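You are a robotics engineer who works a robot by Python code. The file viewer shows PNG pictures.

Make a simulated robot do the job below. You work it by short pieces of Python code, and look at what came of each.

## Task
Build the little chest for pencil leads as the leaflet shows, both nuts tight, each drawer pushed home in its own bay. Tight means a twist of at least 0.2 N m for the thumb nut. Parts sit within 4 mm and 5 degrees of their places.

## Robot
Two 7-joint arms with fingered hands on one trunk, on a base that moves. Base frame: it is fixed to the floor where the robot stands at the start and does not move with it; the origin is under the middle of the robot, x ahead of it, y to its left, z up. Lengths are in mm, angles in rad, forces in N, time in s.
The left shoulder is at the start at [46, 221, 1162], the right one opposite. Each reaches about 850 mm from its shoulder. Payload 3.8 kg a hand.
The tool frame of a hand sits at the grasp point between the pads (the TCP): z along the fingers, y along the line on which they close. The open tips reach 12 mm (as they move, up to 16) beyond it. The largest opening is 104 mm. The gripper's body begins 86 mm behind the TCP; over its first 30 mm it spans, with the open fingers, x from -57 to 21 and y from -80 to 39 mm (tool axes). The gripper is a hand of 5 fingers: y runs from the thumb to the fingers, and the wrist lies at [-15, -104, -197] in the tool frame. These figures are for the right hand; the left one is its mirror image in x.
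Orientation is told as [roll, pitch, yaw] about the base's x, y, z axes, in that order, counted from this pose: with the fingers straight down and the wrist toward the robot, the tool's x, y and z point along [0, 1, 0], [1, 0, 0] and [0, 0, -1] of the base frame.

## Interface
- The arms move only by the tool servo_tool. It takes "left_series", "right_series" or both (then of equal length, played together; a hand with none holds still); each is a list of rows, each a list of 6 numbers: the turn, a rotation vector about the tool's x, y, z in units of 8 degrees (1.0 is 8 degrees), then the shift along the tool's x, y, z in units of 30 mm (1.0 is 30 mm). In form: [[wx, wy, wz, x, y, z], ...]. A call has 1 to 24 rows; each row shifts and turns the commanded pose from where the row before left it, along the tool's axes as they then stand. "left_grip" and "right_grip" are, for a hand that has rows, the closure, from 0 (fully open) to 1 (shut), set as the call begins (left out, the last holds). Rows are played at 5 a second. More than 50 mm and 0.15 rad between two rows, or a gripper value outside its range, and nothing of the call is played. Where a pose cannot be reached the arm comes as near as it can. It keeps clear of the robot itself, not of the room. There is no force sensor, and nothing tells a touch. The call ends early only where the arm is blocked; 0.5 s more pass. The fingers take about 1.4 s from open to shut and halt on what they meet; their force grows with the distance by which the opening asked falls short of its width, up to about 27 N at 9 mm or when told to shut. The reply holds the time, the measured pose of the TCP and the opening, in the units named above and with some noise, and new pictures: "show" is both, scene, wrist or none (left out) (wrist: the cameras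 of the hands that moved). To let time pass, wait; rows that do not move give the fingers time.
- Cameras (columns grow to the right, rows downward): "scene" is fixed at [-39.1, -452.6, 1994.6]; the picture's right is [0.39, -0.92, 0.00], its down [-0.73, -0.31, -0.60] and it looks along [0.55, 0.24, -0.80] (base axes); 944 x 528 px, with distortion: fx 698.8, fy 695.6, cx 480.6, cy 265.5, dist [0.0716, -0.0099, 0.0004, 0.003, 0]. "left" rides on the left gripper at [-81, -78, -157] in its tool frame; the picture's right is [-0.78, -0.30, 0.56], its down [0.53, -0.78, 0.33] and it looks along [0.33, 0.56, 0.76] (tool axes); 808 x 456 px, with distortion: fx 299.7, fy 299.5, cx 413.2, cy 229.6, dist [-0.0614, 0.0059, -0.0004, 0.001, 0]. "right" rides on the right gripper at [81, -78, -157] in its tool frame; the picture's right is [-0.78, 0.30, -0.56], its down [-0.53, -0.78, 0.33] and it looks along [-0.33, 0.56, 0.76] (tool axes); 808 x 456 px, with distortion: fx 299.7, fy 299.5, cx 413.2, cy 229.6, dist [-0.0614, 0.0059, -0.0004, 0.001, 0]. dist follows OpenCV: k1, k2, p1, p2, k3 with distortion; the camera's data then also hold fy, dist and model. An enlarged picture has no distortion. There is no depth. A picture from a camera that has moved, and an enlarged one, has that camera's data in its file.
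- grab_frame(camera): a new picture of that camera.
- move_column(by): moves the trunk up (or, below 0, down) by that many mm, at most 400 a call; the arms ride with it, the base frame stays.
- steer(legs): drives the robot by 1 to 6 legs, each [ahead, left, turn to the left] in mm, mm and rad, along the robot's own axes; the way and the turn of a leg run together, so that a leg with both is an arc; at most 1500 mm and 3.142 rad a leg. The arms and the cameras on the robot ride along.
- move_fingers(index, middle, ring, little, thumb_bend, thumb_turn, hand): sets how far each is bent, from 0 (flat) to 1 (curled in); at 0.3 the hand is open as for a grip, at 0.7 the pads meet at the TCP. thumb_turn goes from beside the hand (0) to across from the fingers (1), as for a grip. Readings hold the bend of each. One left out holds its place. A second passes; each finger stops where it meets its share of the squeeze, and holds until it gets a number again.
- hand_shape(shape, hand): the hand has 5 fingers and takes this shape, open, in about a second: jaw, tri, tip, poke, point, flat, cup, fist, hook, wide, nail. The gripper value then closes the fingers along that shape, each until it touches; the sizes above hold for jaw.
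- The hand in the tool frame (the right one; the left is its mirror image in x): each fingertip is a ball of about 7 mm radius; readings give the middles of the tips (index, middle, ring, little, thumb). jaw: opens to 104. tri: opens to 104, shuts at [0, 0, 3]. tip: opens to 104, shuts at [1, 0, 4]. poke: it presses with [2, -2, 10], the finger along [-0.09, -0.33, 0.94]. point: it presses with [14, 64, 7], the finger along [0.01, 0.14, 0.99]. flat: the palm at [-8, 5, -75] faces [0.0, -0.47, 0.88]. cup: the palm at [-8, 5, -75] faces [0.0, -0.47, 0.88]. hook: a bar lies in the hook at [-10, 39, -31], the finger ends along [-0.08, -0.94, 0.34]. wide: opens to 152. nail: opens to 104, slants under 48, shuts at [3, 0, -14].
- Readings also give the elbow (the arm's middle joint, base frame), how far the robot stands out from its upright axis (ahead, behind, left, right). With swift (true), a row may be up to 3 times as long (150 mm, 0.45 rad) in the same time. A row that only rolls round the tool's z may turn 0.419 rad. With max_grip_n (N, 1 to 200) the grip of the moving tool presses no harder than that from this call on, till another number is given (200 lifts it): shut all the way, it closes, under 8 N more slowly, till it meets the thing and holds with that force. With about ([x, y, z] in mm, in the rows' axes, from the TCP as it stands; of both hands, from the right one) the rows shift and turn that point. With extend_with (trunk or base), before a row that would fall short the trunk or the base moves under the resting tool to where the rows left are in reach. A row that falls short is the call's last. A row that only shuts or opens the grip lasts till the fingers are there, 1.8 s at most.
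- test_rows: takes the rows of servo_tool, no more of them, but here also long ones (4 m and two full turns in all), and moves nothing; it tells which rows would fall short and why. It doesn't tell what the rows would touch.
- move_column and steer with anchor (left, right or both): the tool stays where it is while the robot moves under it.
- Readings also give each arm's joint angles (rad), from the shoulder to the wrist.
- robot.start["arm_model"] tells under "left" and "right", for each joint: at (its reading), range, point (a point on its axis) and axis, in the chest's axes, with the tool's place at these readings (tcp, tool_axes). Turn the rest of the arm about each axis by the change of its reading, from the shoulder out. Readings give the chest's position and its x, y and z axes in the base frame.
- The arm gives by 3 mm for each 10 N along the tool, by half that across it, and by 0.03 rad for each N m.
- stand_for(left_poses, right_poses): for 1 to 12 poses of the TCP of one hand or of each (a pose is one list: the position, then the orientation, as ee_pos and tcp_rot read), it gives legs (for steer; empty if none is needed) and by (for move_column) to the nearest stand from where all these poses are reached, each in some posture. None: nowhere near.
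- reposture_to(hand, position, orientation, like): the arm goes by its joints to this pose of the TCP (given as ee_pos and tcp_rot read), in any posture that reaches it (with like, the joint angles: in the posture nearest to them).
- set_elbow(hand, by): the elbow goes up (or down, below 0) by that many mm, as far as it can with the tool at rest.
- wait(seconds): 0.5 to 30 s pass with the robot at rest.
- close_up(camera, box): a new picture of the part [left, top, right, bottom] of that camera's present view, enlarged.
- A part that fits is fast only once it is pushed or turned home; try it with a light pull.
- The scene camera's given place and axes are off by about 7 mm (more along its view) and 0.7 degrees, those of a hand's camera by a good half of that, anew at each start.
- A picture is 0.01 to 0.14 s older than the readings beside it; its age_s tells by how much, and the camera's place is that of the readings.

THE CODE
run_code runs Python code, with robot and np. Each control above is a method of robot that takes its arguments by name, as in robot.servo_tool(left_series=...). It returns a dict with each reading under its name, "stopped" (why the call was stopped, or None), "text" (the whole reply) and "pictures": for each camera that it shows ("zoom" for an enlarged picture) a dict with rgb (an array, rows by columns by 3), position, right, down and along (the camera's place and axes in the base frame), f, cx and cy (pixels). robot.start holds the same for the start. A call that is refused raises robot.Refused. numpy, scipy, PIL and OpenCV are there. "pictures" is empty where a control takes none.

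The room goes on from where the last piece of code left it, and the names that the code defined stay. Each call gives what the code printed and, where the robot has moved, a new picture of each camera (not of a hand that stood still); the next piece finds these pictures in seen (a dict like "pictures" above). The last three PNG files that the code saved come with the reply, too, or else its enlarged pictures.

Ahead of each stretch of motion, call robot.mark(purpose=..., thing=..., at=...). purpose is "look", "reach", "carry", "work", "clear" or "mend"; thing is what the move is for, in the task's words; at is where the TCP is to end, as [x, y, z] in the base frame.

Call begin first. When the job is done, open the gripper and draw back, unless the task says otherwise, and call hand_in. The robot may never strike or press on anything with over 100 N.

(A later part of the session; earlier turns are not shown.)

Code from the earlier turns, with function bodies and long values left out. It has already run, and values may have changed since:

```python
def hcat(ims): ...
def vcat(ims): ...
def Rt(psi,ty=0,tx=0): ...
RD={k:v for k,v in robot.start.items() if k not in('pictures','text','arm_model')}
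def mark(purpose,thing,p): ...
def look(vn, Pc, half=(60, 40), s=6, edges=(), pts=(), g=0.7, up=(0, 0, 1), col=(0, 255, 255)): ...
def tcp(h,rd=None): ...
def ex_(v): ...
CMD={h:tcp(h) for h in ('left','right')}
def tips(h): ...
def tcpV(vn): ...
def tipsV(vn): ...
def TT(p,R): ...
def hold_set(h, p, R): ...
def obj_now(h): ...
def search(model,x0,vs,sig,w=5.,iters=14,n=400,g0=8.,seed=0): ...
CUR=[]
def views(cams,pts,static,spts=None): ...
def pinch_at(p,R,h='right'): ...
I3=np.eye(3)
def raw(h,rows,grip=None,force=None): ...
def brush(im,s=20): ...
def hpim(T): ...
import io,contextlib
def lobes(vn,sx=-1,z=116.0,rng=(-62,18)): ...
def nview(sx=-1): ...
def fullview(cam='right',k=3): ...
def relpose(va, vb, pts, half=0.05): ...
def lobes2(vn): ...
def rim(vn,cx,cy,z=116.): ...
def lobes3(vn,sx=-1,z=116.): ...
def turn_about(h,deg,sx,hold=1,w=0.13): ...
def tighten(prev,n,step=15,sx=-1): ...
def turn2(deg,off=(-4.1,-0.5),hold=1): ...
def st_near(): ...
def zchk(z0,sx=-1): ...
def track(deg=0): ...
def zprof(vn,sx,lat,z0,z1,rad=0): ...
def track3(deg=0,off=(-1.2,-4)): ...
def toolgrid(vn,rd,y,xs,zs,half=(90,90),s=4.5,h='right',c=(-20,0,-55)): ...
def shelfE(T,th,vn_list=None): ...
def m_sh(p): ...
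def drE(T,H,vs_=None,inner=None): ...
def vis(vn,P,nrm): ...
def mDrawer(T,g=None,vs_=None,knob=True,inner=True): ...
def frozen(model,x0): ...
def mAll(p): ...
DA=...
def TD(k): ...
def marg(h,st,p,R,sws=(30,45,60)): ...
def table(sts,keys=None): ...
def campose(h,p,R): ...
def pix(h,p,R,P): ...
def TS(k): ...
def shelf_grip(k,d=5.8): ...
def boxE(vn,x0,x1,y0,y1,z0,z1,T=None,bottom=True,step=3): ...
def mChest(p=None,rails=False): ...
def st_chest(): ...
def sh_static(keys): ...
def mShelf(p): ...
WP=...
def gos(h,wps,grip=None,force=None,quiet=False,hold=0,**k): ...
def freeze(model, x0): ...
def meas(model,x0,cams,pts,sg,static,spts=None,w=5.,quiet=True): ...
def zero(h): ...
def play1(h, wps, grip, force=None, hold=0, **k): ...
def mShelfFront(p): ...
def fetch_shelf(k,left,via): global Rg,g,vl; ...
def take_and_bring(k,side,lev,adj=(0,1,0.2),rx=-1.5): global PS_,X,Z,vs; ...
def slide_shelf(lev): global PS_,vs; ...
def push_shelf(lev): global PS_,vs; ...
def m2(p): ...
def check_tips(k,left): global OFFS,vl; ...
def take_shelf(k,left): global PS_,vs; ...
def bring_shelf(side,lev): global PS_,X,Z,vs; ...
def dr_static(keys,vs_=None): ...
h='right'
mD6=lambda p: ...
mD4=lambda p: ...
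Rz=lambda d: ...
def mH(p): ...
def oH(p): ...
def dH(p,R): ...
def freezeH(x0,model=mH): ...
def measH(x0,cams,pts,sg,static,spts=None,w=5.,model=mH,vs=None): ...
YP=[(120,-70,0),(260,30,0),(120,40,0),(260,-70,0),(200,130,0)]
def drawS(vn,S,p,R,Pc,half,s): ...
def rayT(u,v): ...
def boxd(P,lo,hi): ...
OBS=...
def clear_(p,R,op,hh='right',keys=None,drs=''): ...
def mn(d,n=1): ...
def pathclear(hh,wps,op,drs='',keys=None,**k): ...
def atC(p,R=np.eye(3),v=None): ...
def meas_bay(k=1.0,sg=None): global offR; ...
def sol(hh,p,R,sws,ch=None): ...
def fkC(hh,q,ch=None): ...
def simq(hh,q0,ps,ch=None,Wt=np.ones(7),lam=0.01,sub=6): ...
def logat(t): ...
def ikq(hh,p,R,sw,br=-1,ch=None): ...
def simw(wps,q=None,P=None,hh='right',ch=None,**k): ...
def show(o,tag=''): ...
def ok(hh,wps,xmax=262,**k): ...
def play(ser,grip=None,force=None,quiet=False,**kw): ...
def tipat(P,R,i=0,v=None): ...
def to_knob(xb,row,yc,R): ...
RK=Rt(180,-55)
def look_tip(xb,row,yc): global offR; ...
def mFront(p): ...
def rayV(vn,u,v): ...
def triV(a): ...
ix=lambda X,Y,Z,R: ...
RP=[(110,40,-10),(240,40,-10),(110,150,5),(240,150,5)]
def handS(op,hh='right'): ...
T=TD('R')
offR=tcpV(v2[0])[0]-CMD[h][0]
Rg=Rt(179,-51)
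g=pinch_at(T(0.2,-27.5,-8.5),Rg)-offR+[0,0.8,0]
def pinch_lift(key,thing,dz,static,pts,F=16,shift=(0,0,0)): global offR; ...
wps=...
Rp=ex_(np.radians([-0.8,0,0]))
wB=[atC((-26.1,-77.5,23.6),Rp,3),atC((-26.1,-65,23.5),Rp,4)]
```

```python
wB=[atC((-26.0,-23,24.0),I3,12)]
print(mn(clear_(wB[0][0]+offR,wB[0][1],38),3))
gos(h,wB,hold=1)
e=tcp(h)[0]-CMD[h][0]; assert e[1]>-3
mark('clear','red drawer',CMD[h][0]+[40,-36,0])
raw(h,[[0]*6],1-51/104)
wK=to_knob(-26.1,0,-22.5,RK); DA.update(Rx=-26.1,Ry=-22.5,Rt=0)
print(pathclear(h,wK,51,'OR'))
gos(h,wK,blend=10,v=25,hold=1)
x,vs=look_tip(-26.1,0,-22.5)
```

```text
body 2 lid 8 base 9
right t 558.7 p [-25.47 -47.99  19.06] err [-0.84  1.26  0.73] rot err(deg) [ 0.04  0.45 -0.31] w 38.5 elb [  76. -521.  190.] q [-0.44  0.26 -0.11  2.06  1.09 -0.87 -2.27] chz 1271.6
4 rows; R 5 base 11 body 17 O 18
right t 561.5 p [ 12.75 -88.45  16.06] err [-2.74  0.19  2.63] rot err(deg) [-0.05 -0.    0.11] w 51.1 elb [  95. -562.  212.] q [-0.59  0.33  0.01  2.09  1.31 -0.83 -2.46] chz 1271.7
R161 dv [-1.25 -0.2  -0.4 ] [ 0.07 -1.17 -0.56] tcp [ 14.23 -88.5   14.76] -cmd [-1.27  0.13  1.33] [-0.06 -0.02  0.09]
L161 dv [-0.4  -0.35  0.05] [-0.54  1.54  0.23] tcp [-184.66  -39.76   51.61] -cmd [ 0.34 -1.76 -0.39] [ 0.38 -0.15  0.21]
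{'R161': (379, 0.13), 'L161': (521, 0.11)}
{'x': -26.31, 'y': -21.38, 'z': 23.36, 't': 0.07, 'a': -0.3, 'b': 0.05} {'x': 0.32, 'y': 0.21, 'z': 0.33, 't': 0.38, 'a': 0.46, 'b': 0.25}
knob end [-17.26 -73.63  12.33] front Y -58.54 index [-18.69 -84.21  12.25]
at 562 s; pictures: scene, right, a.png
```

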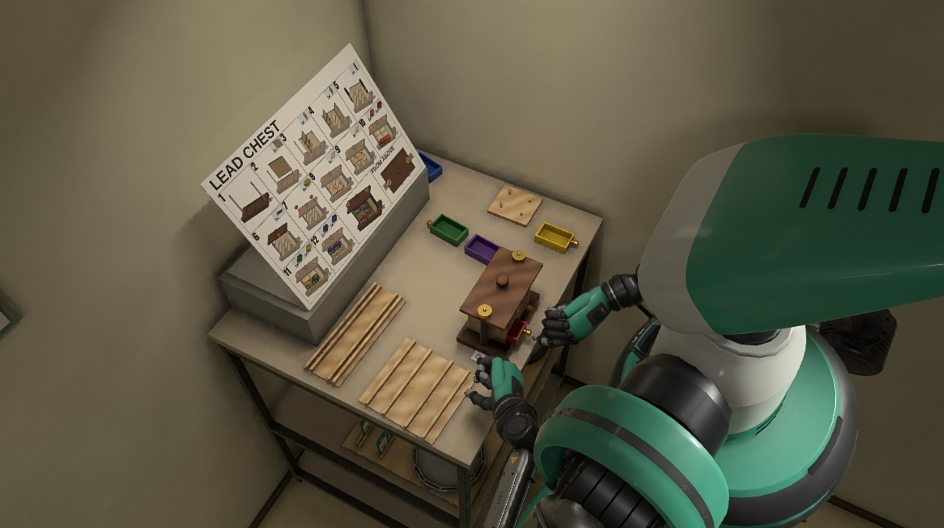

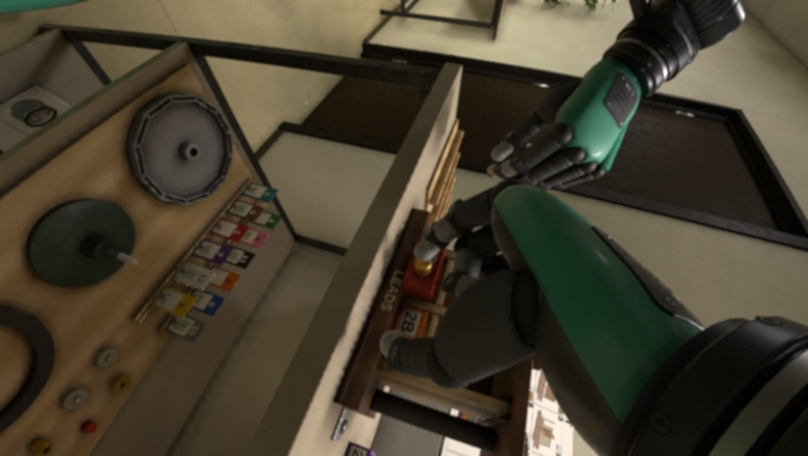

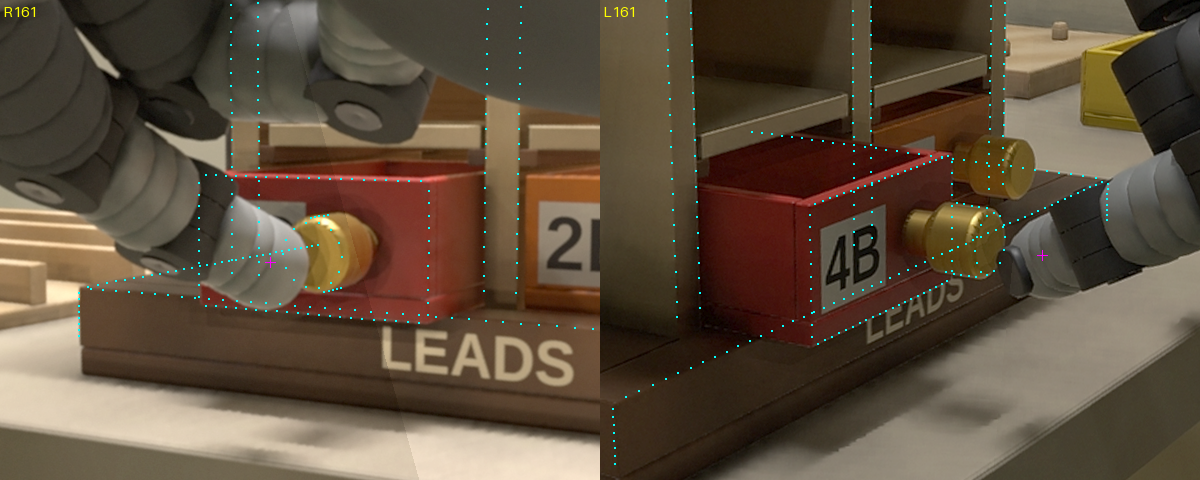

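```python
def push_home(thing,xb,row,x,vs,R,yend=-57.6):
    vh=[v for v in vs if v[0]==h[0].upper()][0]; tp=tipsV(vh)[0]; k=TT(*oH(x))(9,-52.2,-11.3)
    c=CMD[h][0]+[k[0]-tp[0],yend-tp[1],k[2]-0.3-tp[2]]
    mark('work',thing,c)
    gos(h,[(np.array([c[0],CMD[h][0][1]+4,c[2]]),R,6),(c-[0,6,0],R,9),(c,R,4)],hold=2,blend=2)
    return look_tip(xb,row,0)
x,vs=push_home('red drawer',-26.1,0,x,vs,RK)
```

```text
right t 563.0 p [ 15.92 -62.34  14.16] err [-1.01 -0.32  0.95] rot err(deg) [-0.05 -0.    0.11] w 51.1 elb [  95. -538.  198.] q [-0.5   0.32 -0.01  2.04  1.28 -0.86 -2.42] chz 1272.6
R162 dv [-0.44  0.12  0.58] [ 0.28 -1.2  -0.13] tcp [ 17.   -63.99  13.78] -cmd [ 0.08 -1.96  0.57] [-0.18 -0.08  0.19]
L162 dv [-0.32 -0.21 -0.19] [-0.19  0.65 -0.56] tcp [-184.5   -39.87   51.55] -cmd [ 0.5  -1.87 -0.45] [ 0.41 -0.21  0.17]
{'R162': (382, 0.18), 'L162': (498, 0.14)}
{'x': -25.42, 'y': 1.36, 'z': 22.9, 't': -0.33, 'a': -0.74, 'b': -0.09} {'x': 0.37, 'y': 0.22, 'z': 0.33, 't': 0.41, 'a': 0.46, 'b': 0.25}
knob end [-16.7  -51.03  12.29] front Y -35.88 index [-15.9  -59.73  11.24]
at 563 s; pictures: scene, right, a.png
```

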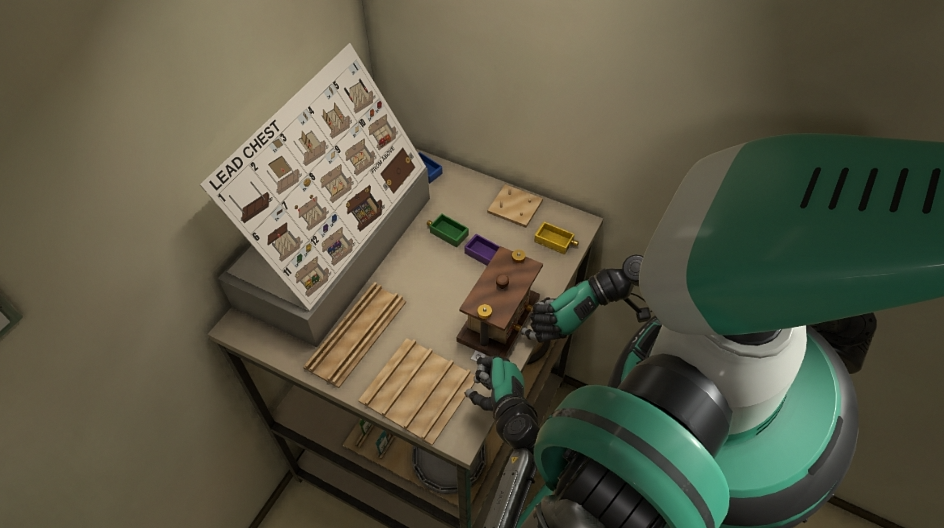

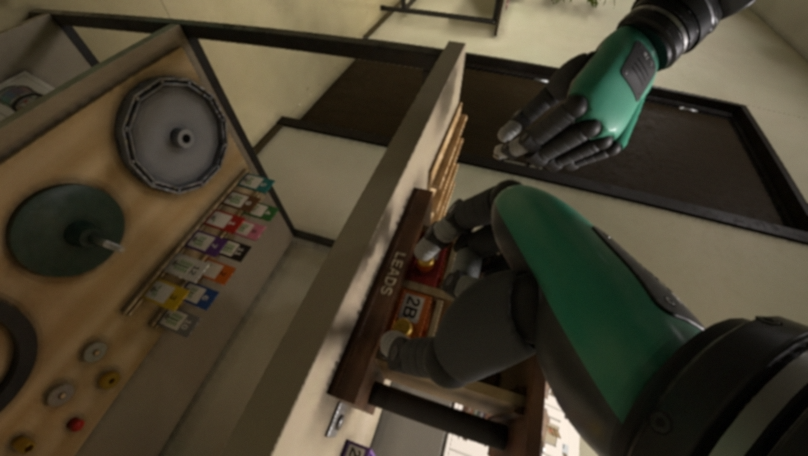

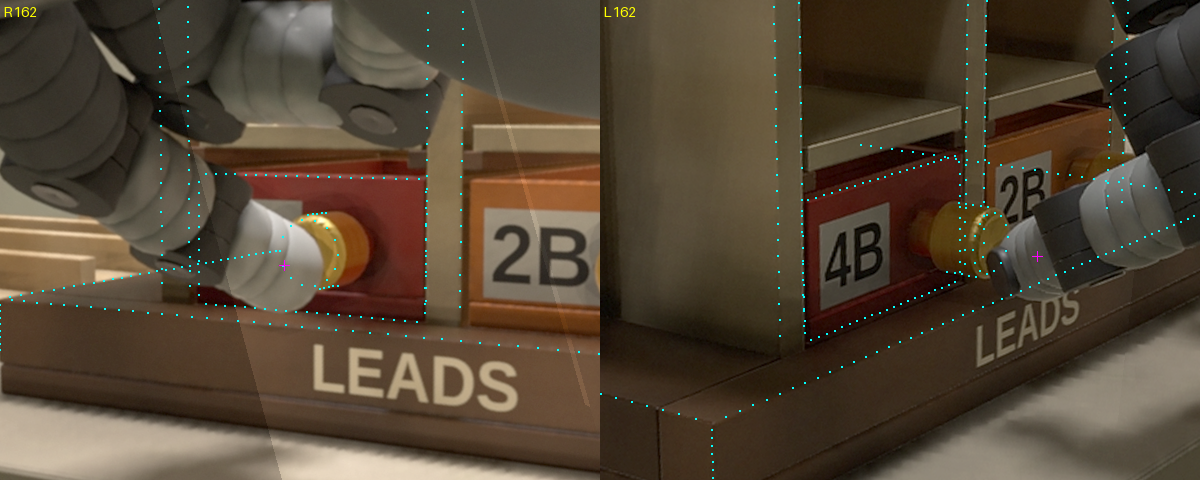

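```python
gos(h,[(CMD[h][0]+[0,2.2,0],RK,3)],hold=2)
x,vs=look_tip(-25.6,0,1.2)
xo,_=measH(dict(x=25.5,y=0.6,z=23.3,t=0,a=0,b=0),None,None,dict(x=0.7,y=1.5,z=0.7,t=0.7,a=0.5,b=0.3),st_chest,vs=vs,model=mFront)
```

```text
right t 563.7 p [ 15.33 -62.49  14.46] err [-1.6  -2.66  1.25] rot err(deg) [-0.4   0.11  0.46] w 51.2 elb [  93. -536.  194.] q [-0.49  0.32 -0.02  2.03  1.28 -0.86 -2.42] chz 1271.9
R163 dv [-0.69 -1.3   0.28] [-0.15 -1.69 -0.13] tcp [ 16.56 -63.51  13.98] -cmd [-0.36 -3.69  0.77] [-0.26 -0.07  0.5 ]
L163 dv [-0.56 -0.44 -0.05] [-0.05  0.68 -0.74] tcp [-184.65  -40.5    52.  ] -cmd [ 0.35 -2.5   0.  ] [ 0.45 -0.21  0.15]
{'R163': (375, 0.21), 'L163': (493, 0.14)}
{'x': -25.63, 'y': 1.25, 'z': 23.85, 't': -0.11, 'a': -0.25, 'b': 0.05} {'x': 0.36, 'y': 0.22, 'z': 0.35, 't': 0.4, 'a': 0.47, 'b': 0.26}
knob end [-16.74 -51.02  12.77] front Y -35.9 index [-16.39 -59.35  11.42]
{'R163': (381, 0.2), 'L163': (475, 0.13)}
{'x': 26.22, 'y': 0.81, 'z': 23.62, 't': -0.42, 'a': -0.31, 'b': 0.02} {'x': 0.31, 'y': 0.22, 'z': 0.32, 't': 0.39, 'a': 0.41, 'b': 0.26}
at 564 s; pictures: scene, a.png
```

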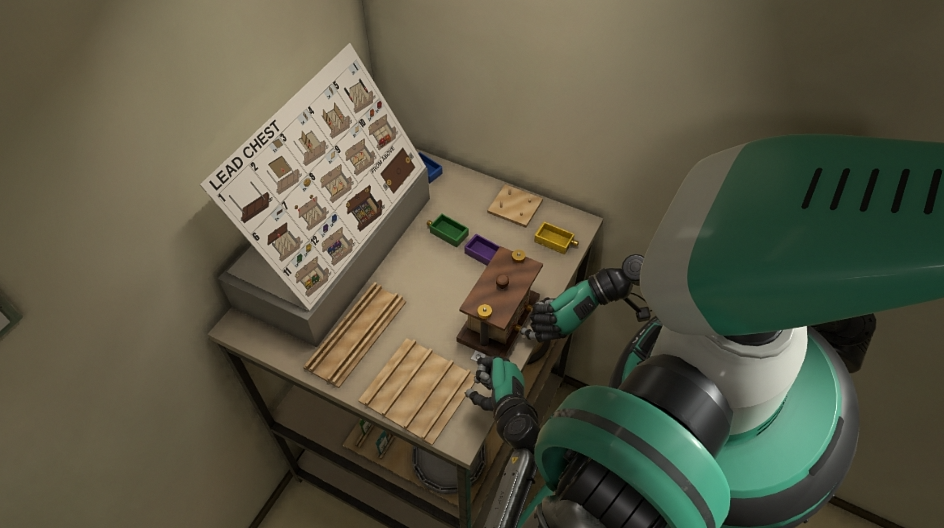

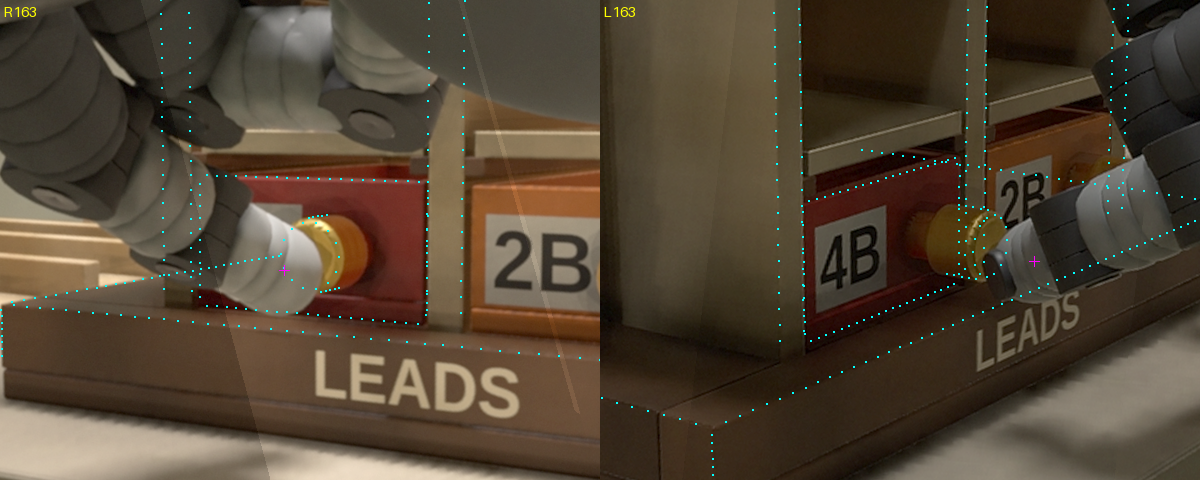

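```python
DA.update(Rx=-25.6,Ry=1.25,Rt=0)
ptL,RtL=tcpV(vs[1])
v3=views(['right','scene'],list(WP)+[ptL+[-60,-50,-30],ptL+[40,20,60]],st_chest,spts=[ptL+[-70,-70,-20],ptL+[50,30,60]])
S=handS(17,'left'); 
Pc=ptL+RtL@[0,-10,-15]
ims=[]
for v in v3:
    ims.append(vcat([look(v,Pc,(45,35),7),drawS(v,S[112:140],ptL,RtL,Pc,(45,35),7)]))
hcat(ims).save('/tmp/a.png'); print(len(S), tips('left'))
```

```text
search score 0.152  shift [ 0.74  1.09 -0.24 -0.01  0.1   0.  ]
{'R164': (299, 0.18)}
R164 dv [-0.76 -1.21  0.23] [-0.09 -1.62 -0.25] tcp [ 16.5  -63.42  13.94] -cmd [-0.42 -3.59  0.73] [-0.25 -0.06  0.49]
169 [[ -0.8  14.4   4.5]
 [  8.5  -3.4 -47.1]
 [ 25.2  -6.8 -55.3]
 [ 37.1  -7.4 -60.9]
 [ -0.4 -15.7   3.6]]
at 564 s; pictures: a.png
```

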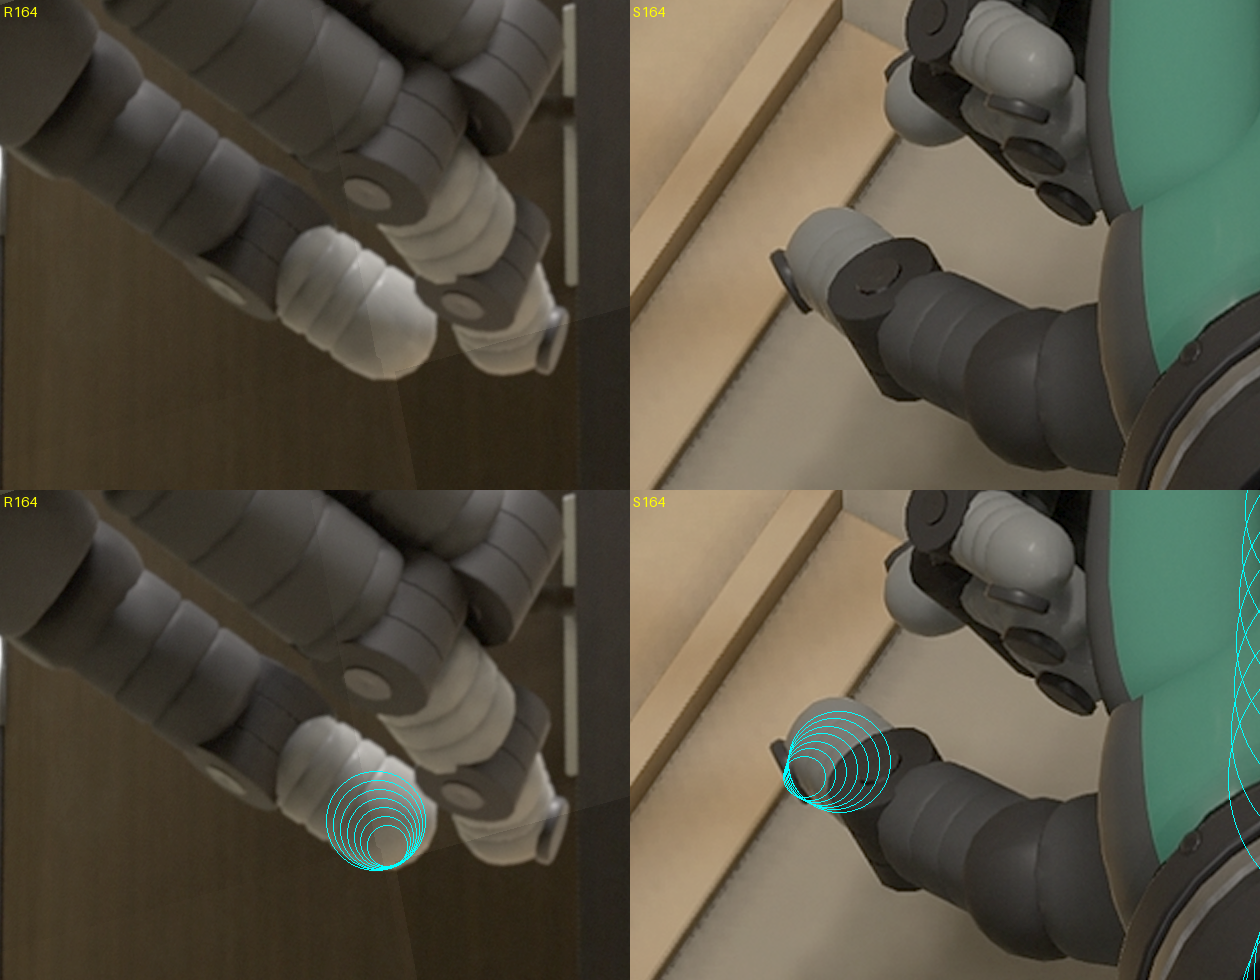

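```python
for nm,a,b in [('tip',(382,322),(210,260)),('IP',(262,238),(268,318)),('MP',(70,90),(410,388))]:
    P_=triV([rayV(v3[0],*a),rayV(v3[1],*b)]); print(nm,(RtL.T@(P_-ptL)).round(1))
xg,_=measH(dict(x=DA['Gx'],y=DA['Gy'],z=5.2,t=DA['Gt'],a=0,b=0),['scene'],None,dict(x=1.5,y=1.5,t=1.5),st_chest,spts=[(100,50,0),(200,50,0),(100,260,0),(200,260,0)])
xp,_=measH(dict(x=DA['Px'],y=DA['Py'],z=5.2,t=DA['Pt'],a=0,b=0),None,None,dict(x=1.5,y=1.5,t=1.5),st_chest,vs=_)
look(CUR[0],(142,160,0),(85,60),6,edges=mH(xg)+mH(xp)).save('/tmp/a.png')
```

```text
tip [  1.3 -14.4   3. ]
IP [  1.7 -24.3 -16.2]
MP [  0.7 -34.  -50.6]
{'S165': (285, 0.09)}
{'x': 150.13, 'y': 198.2, 'z': 5.2, 't': 171.85, 'a': -0.0, 'b': 0.0} {'x': 0.09, 'y': 0.11, 'z': 0.01, 't': 0.2, 'a': 0.01, 'b': 0.01}
{'S165': (219, 0.1)}
{'x': 134.43, 'y': 104.55, 'z': 5.2, 't': -7.21, 'a': -0.0, 'b': -0.0} {'x': 0.1, 'y': 0.18, 'z': 0.01, 't': 0.28, 'a': 0.01, 'b': 0.01}
at 564 s; pictures: a.png
```

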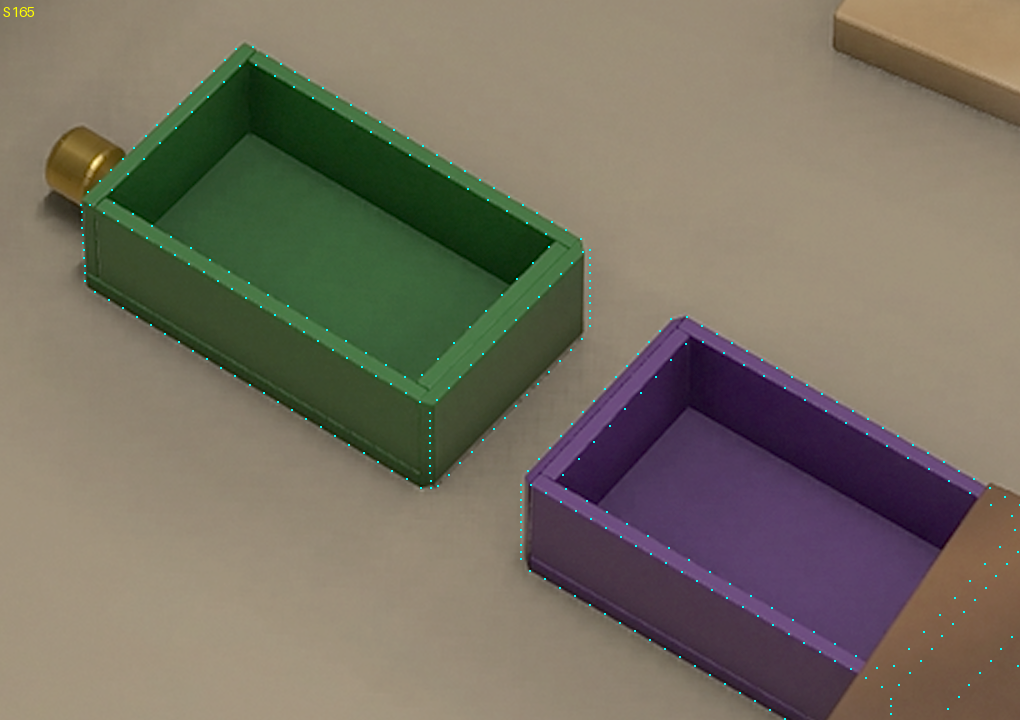

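```python
DA.update(Gx=150.0,Gy=198.15,Gt=171.87,Px=134.45,Py=104.65,Pt=-7.23)
OBS['stand']=((-200,285,-18),(205,420,84))
def handS(op,hh='right'):
    S=[]; a=op/2+7
    def chain(pts,rs):
        for (p,q,r0,r1) in zip(pts[:-1],pts[1:],rs[:-1],rs[1:]):
            for f in np.linspace(0,1,7): S.append(np.r_[np.array(p)*(1-f)+np.array(q)*f,r0*(1-f)+r1*f])
    chain([(12,31,-77),(5,27+a*0.45,-34.5),(1.5,12+a*0.82,-9.3),(0.5,a,3.8),(0.5,a+1,9.5)],[10,9,7.8,7.1,3])
    chain([(-10,32,-73),(-10,31,-26),(-9,2,-29),(-8,-3,-49)],[10,9.5,8.5,7.3])
    chain([(-30,29,-76),(-29,24,-32),(-26,-2,-36),(-25,-7,-57)],[10,9.5,8.5,7.3])
    chain([(-49,24,-80),(-46,19,-41),(-39,-4,-44),(-36,-8,-62)],[9.5,9,8.5,7.3])
    chain([(0,-33,-88),(0,-27-a*0.45,-50),(0,-12-a*0.85,-16),(0,-a,3.5),(0,-a-4,9)],[20,11,9,7.3,3])
    for xx in (8,-15,-43): chain([(xx,20,-88),(xx*0.7-5,-25,-120),(-15,-65,-155)],[14,19,26])
    chain([(-15,-65,-155),(-15,-104,-197)],[28,40]); S.append(np.array([88,-84,-168,24.]))
    S=np.array(S)
    if hh=='left': S[:,0]*=-1
    return S
T=TD('G'); RG=Rt(DA['Gt']-90,0,8); gG=T(0,45.8,-6.5)-RG@[0,-14,3.5]; print(gG,(gG+RG@[0.5,14,3.8]-T(0,0,0))@Rz(DA['Gt']),mn(clear_(gG,RG,14,drs='P'),3))
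offR=np.array([0.,0,0])
w1=[(CMD[h][0]+[4,-20,3],RK),(np.array([150,-75,55.]),Rt(170,-42)),(np.array([178,45,62.]),Rt(125,-12,3)),(gG+[0,-12,40],RG),(gG+[0,0,24],RG,20)]
print(pathclear(h,w1,30,'PYG')); o=simw(w1); show(o); print([int(e[0]) for q,e in o])
o2=simw([(gG,RG)],o[-1][0],w1[-1][:2]); show(o2)
wS=[(gG+[0,0,50],Rt(84)),(np.array([190,110,60.]),Rt(125)),(np.array([195,45,58.]),Rt(185)),(np.array([183,-4,40.]),Rt(226)),(np.array([182,-6,2.]),Rt(231))]
o3=simw(wS,o2[-1][0],(gG,RG)); show(o3)
Rg=Rt(149,-52); wT=[(np.array([182,-6,28.]),Rt(231)),(np.array([172,-30,40.]),Rt(190,-22)),(np.array([152,-60,0.]),Rg)]
o4=simw(wT,o3[-1][0],wS[-1]); show(o4)
wU=[(np.array([152,-60,40.]),Rg),(np.array([120,-105,55.]),Rt(160,-52)),(np.array([26,-112,50.]),Rt(180,-53))]
show(simw(wU,o4[-1][0],wT[-1]))
```

```text
[145.55 167.02   0.22] [  0.5   18.11 -10.69] P 1 table 4 stand 65
20 rows; G 3 P 11 base 18 lid 20
 [ 0.59  0.07 -0.05  1.16  0.12 -1.19 -0.05] elb [  85. -237.  221.] maxX 158 min margin 0.41 j4 min|j6| 0.86
[95, 108, 126, 146, 155, 157, 157, 157, 155, 153, 150, 145, 135, 124, 113, 102, 93, 87, 84, 84]
 [ 0.59  0.06 -0.05  1.09  0.12 -1.12 -0.06] elb [  83. -237.  220.] maxX 84 min margin 0.47 j2 min|j6| 1.12
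 [ 0.82  0.49 -0.74  0.85  1.2  -1.93 -2.5 ] elb [ 190. -232.  281.] maxX 200 min margin 0.03 j6 min|j6| 1.13
 [-0.57  0.41  0.09  2.01  1.09 -0.47 -1.94] elb [ 120. -556.  217.] maxX 240 min margin 0.05 j6 min|j6| 0.47
 [-0.72  0.64  0.01  2.25  1.4  -0.66 -2.28] elb [ 171. -578.  262.] maxX 171 min margin 0.26 j4 min|j6| 0.51
at 564 s; pictures: none, as the robot has not moved
```

```python
gG=gG+[0,0,1.3]
w1=[(CMD[h][0]+[4,-20,3],RK),(np.array([150,-75,55.]),Rt(170,-42)),(np.array([178,45,62.]),Rt(125,-12,3)),(gG+[0,-12,42],RG),(gG+[0,0,25],RG,20)]
mark('reach','green drawer',gG)
gos(h,w1,grip=1-14/104,hold=2)
GP=[(110,100,-10),(180,100,-10),(110,260,5),(190,260,5)]
vs=views(['right'],GP,lambda:dr_static('PG')); vn=vs[0]; print((tipsV(vn)[[0,4]]-T(0,0,0))@Rz(DA['Gt']),tips(h)[[0,4]].tolist())
look(vn,T(0,30,0),(60,45),7,edges=mDrawer(TD('P'))+mDrawer(TD('G')),pts=list(tipsV(vn)[[0,4]])).save('/tmp/a.png')
```

```text
right t 568.3 p [144.83 166.5   26.76] err [-0.72 -0.52  0.24] rot err(deg) [ 0.04 -0.01 -0.19] w 14.2 elb [ 122. -237.  232.] q [ 0.63  0.23 -0.3   1.15  0.3  -1.17  0.11] chz 1272.4
search score 0.280  shift [-0.31  0.92  0.13  0.09 -0.01 -0.01]
{'R166': (180, 0.08)}
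R166 dv [ 0.19 -1.1  -0.32] [-0.88 -0.22  0.6 ] tcp [144.35 166.66  27.72] -cmd [-1.2  -0.35  1.2 ] [-0.   -0.03 -0.04]
[[ 0.93 18.95 16.75]
 [ 1.35 47.26 21.54]] [[-0.2, 13.7, 3.9], [0.2, -15.0, 3.1]]
at 568 s; pictures: scene, right, a.png
```

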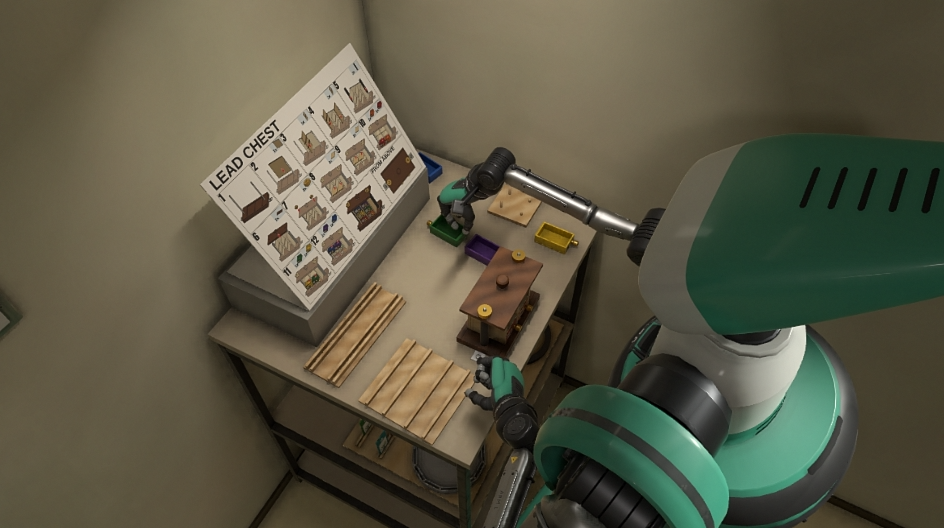

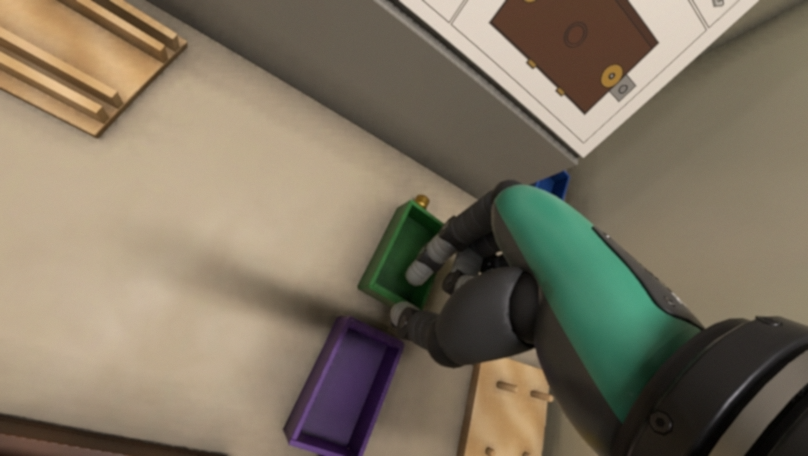

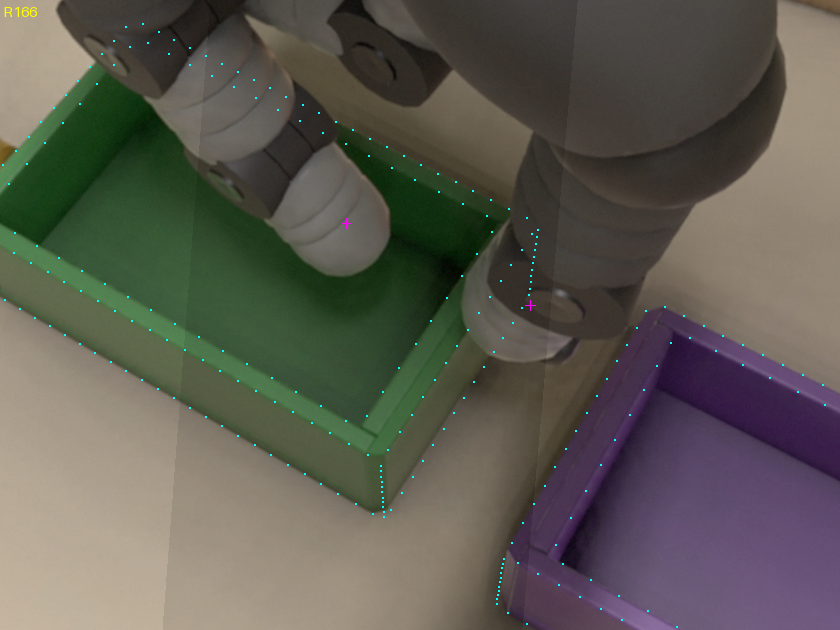

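```python
offR=tcpV(vn)[0]-CMD[h][0]
g1=CMD[h][0]+Rz(DA['Gt'])@[-1.2,-1.2,-26.3]
gos(h,[(g1+[0,0,10],RG,16),(g1,RG,8)],hold=1)
raw(h,[[0]*6],1,15); print(tips(h)[[0,4]].tolist(),RD['right_gripper_width'])
RG0=Rt(DA['Gt']-90)
c1=CMD[h][0]+[0,1,32]; mark('carry','green drawer',c1)
gos(h,[(CMD[h][0]+[0,0.5,7],Rt(DA['Gt']-90,0,3),7),(c1,RG0,16)],hold=2,blend=3)
pv=c1+offR+[0,0,3.5]; cands=[]
vs=views(['right','scene'],GP,lambda:dr_static('P'),spts=[pv+[-70,-40,0],pv+[60,110,0]])
def multi(pv,t0,vs,dts=(0,5,10),aas=(3,9),yl=34.5):
    res=[]
    for a0 in aas:
        for dt in dts:
            Rr=Rz(t0+dt)@ex_(np.radians([a0,0,0])); x0=dH(pv-Rr@[0,yl,0],Rr); buf=io.StringIO()
            with contextlib.redirect_stdout(buf): x=search(freezeH(x0),x0,vs,dict(x=2.5,y=2.5,z=3,t=3,a=3,b=3),5.)
            res.append((float(buf.getvalue().split()[2]),x))
    res.sort(key=lambda t:-t[0]); print([round(s,3) for s,_ in res]); return res[0][1]
x=multi(pv,DA['Gt'],vs)
x,vs=measH(x,None,None,dict(x=1,y=1,z=1.5,t=1.5,a=1.5,b=1),lambda:dr_static('P'),vs=vs)
hcat([look(v,oH(x)[0],(60,50),5.5,edges=mH(x)) for v in vs]).save('/tmp/a.png')
p,R=oH(x); print(((tipsV(vs[0])-p)@R)[[0,4]],tips(h)[[0,4]].tolist())
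```

```text
right t 569.2 p [146.58 168.53   1.66] err [-0.33  0.5   1.44] rot err(deg) [ 0.04 -0.01 -0.08] w 14.2 elb [ 122. -240.  232.] q [ 0.63  0.21 -0.3   1.06  0.3  -1.09  0.09] chz 1272.4
[[0.6, 6.1, 3.0], [0.0, -7.8, 1.9]] 3.2
right t 572.1 p [146.68 169.84  32.36] err [-0.23  0.81  0.14] rot err(deg) [-0.23  0.03 -0.08] w 3.0 elb [ 131. -264.  217.] q [ 0.53  0.26 -0.28  1.28  0.27 -1.06  0.13] chz 1272.4
search score 0.374 next 0.364 shift [ 1.22  1.95  0.66  0.08 -0.02  0.03]
{'R167': (71, 0.06)}
R167 dv [-1.23 -1.98 -0.79] [-0.87  0.59 -0.38] tcp [146.21 168.65  32.88] -cmd [-0.7  -0.38  0.66] [-0.19  0.06 -0.08]
[0.297, 0.263, 0.248, 0.219, 0.197, 0.131]
{'R167': (238, 0.08), 'S167': (258, 0.07)}
{'x': 147.15, 'y': 204.78, 'z': 36.92, 't': 177.77, 'a': 1.71, 'b': 0.63} {'x': 0.37, 'y': 0.25, 'z': 0.54, 't': 0.2, 'a': 0.27, 'b': 0.29}
[[ 0.71 29.35 -7.63]
 [-0.27 42.13 -7.39]] [[1.7, 6.5, 3.0], [-0.6, -6.1, 2.4]]
at 572 s; pictures: scene, right, a.png
```

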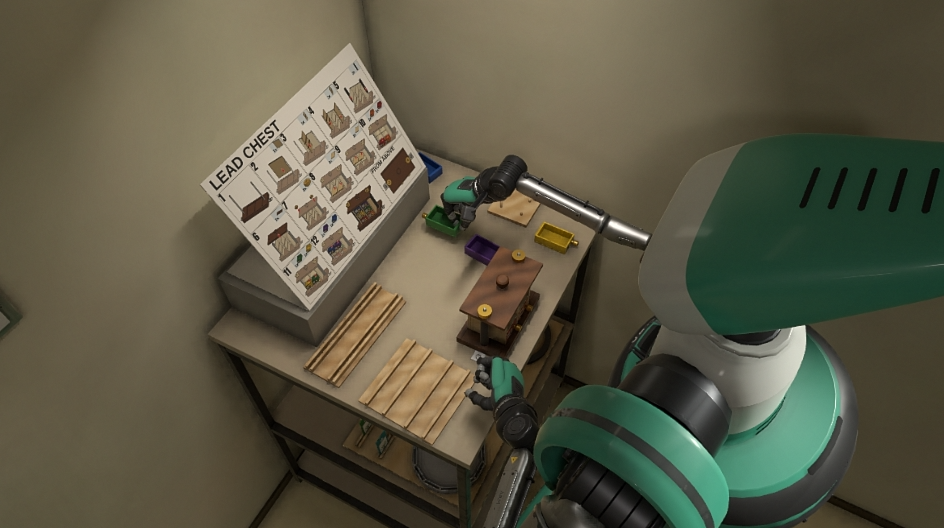

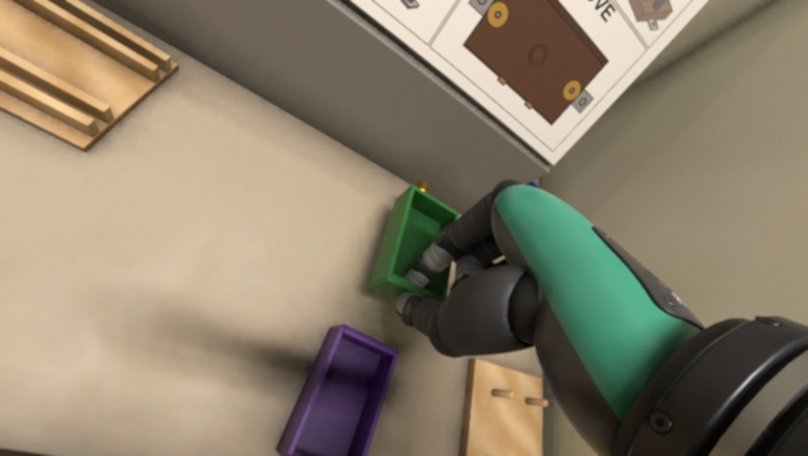

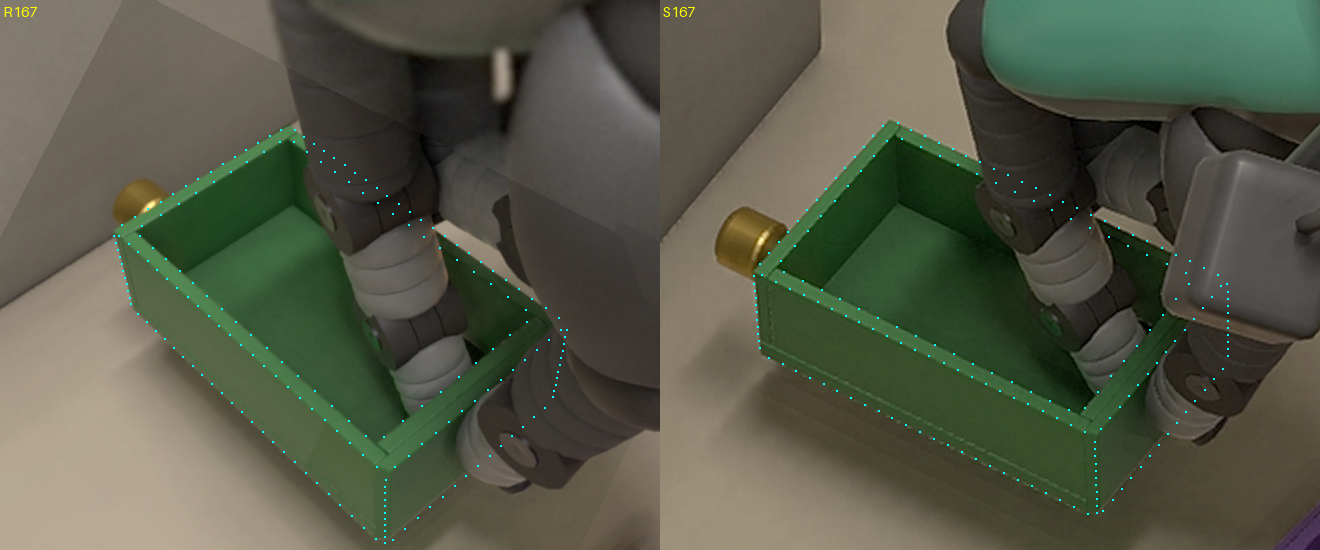

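```python
e=np.array([180.4,-6.7,1.0]); c=CMD[h][0]
wS=[(c+[6,-8,22],Rt(88)),(np.array([180,110,60.]),Rt(128)),(np.array([187,45,58.]),Rt(185)),(e+[0,1,36],Rt(228)),(e+[0,0,13],Rt(231),20),(e,Rt(231),6)]
o3=simw(wS); show(o3); print(pathclear(h,wS,3,'PY'))
Rg=Rt(149,-52); wT=[(np.array([182,-6,28.]),Rt(231)),(np.array([172,-30,40.]),Rt(190,-22)),(np.array([152,-60,0.]),Rg)]
o4=simw(wT,o3[-1][0],wS[-1][:2]); show(o4)
mark('carry','green drawer',e)
gos(h,wS,hold=1)
p=np.array([166,-36,5.])
x,vs=measH(dict(x=165,y=-37,z=5.4,t=-32,a=0,b=0),['right','scene'],YP,dict(x=2.5,y=2.5,z=0.8,t=4,a=1,b=0.6),lambda:dr_static('YP')+st_chest(),spts=[p+[-60,-60,0],p+[60,60,0]],w=6)
hcat([look(v,oH(x)[0],(75,55),4.5,edges=mH(x)+dr_static('Y')) for v in vs]).save('/tmp/a.png')
```

```text
[ 0.81  0.49 -0.72  0.86  1.19 -1.92 -2.5 ] elb [ 190. -233.  279.] maxX 202 min margin 0.03 j6 min|j6| 1.09
24 rows; table 6 Y 16 wall 24 P 28
 [-0.56  0.38  0.1   2.01  1.07 -0.48 -1.95] elb [ 112. -554.  214.] maxX 237 min margin 0.06 j6 min|j6| 0.48
right t 577.6 p [181.69  -6.14   1.06] err [1.29 0.56 0.06] rot err(deg) [-0.07  0.28 -0.11] w 3.2 elb [ 204. -230.  291.] q [ 0.87  0.54 -0.89  0.86  1.34 -1.87 -2.48] chz 1270.3
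R168 dv [0.27 1.6  0.97] [1.33 0.81 0.81] tcp [181.78  -5.2    3.26] -cmd [1.38 1.5  2.26] [-0.09  0.2  -0.  ]
{'R168': (346, 0.11), 'S168': (536, 0.15)}
{'x': 162.04, 'y': -35.16, 'z': 6.86, 't': -34.94, 'a': 2.14, 'b': 0.56} {'x': 0.12, 'y': 0.1, 'z': 0.16, 't': 0.16, 'a': 0.26, 'b': 0.3}
at 578 s; pictures: scene, right, a.png
```

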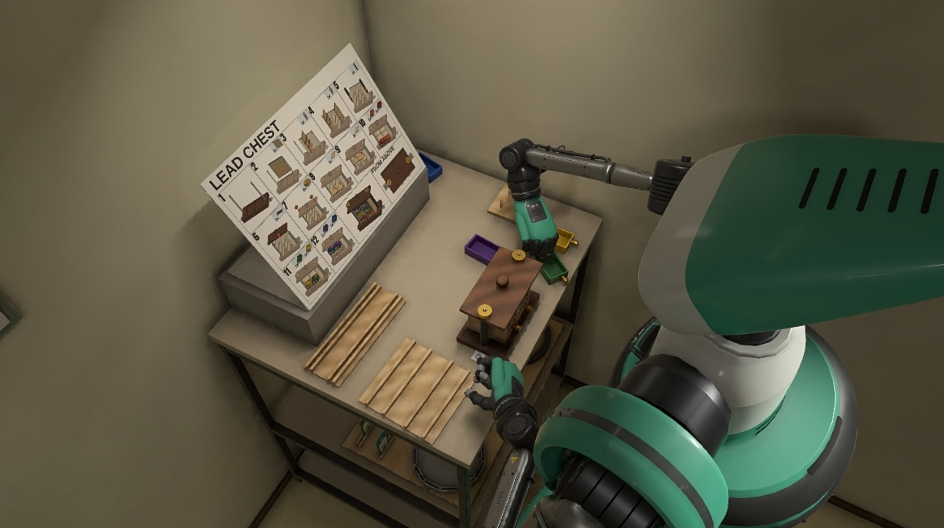

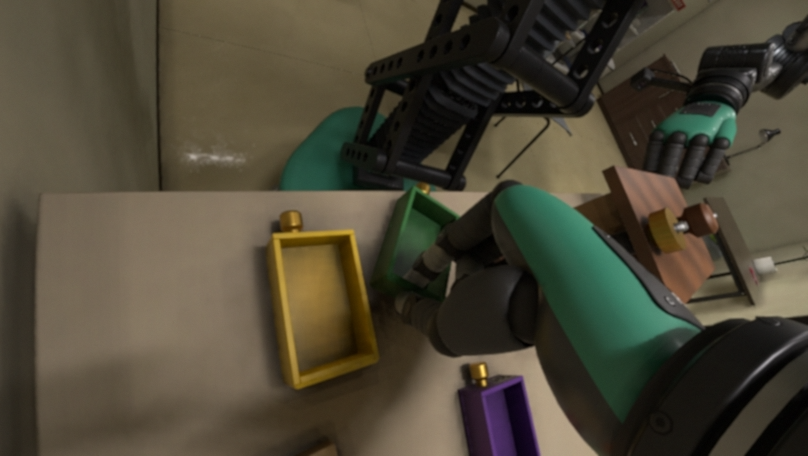

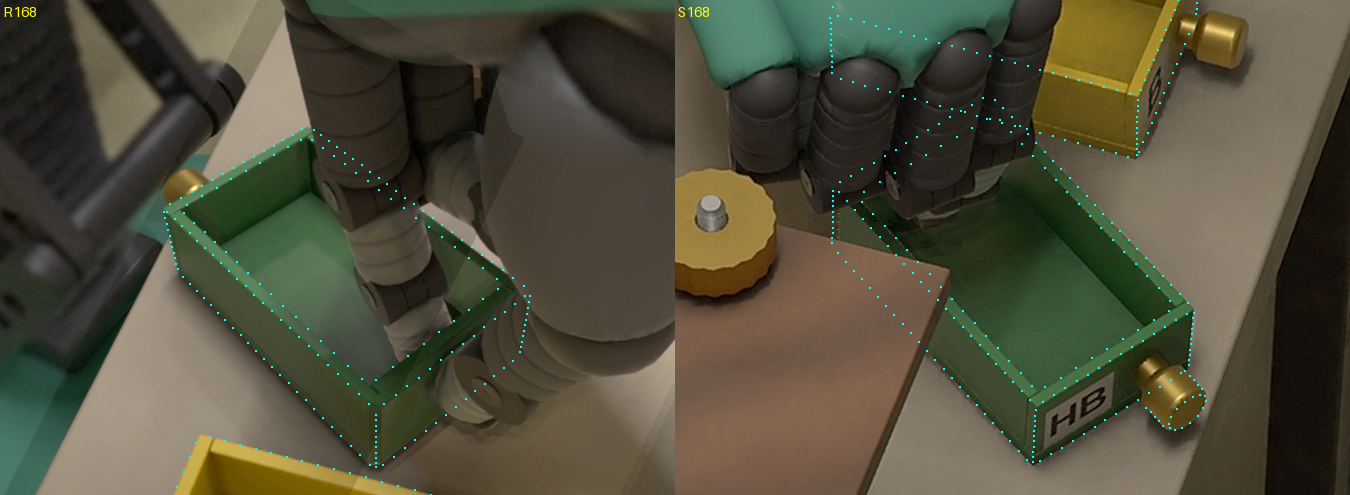

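```python
gos(h,[(CMD[h][0]+[0.5,-1,-2.9],CMD[h][1],4)],hold=1)
mark('clear','green drawer',CMD[h][0]+[0,0,28])
raw(h,[[0]*6],1-17/104)
x,vs=measH(dict(x=162,y=-35.5,z=5.2,t=-36,a=0,b=0),['right','scene'],YP,dict(x=2.5,y=2.5,z=0.3,t=3.5,a=0.2,b=0.2),lambda:dr_static('YP')+st_chest(),spts=[p+[-60,-60,0],p+[60,60,0]])
hcat([look(v,oH(x)[0],(75,55),4.5,edges=mH(x)+dr_static('Y')) for v in vs]).save('/tmp/a.png')
DA.update(Gx=x['x'],Gy=x['y'],Gt=x['t']); offR=np.array([0.8,-0.5,-0.5])
T=TD('G'); Rg=Rt(180+DA['Gt'],-52); g=pinch_at(T(0,-26.5,-8.5),Rg)
c=CMD[h][0].copy(); Rc=CMD[h][1]
w1=[(c+[0,0,26],Rc,20)]
w2=[(np.array([170,-30,40.]),Rt(188,-22)),(g+[0,0,26]-offR,Rg)]
show(simw(w1+w2)); print(pathclear(h,w1+w2,57,'Y'), mn(clear_(g,Rg,57,drs='GY'),4))
```

```text
right t 578.2 p [180.62  -7.92   0.16] err [-0.28 -0.22  2.06] rot err(deg) [0.02 0.21 0.  ] w 3.3 elb [ 199. -229.  291.] q [ 0.87  0.54 -0.89  0.86  1.34 -1.86 -2.48] chz 1270.4
R169 dv [ 0.97 -0.02 -1.41] [ 0.05 -0.45  1.14] tcp [182.17  -6.96  -1.1 ] -cmd [1.27 0.74 0.8 ] [ 0.05  0.12 -0.03]
{'R169': (345, 0.12), 'S169': (537, 0.14)}
{'x': 162.32, 'y': -36.47, 'z': 5.12, 't': -34.82, 'a': 0.19, 'b': -0.14} {'x': 0.11, 'y': 0.09, 'z': 0.14, 't': 0.17, 'a': 0.16, 'b': 0.17}
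 [-0.6   0.58 -0.    2.12  0.64 -0.36 -1.33] elb [ 162. -559.  238.] maxX 280 min margin 0.12 j6 min|j6| 0.36
16 rows; Y 5 table 18 lid 23 wall 25 G 6 table 7 base 11 brk 22
at 580 s; pictures: scene, right, a.png
```

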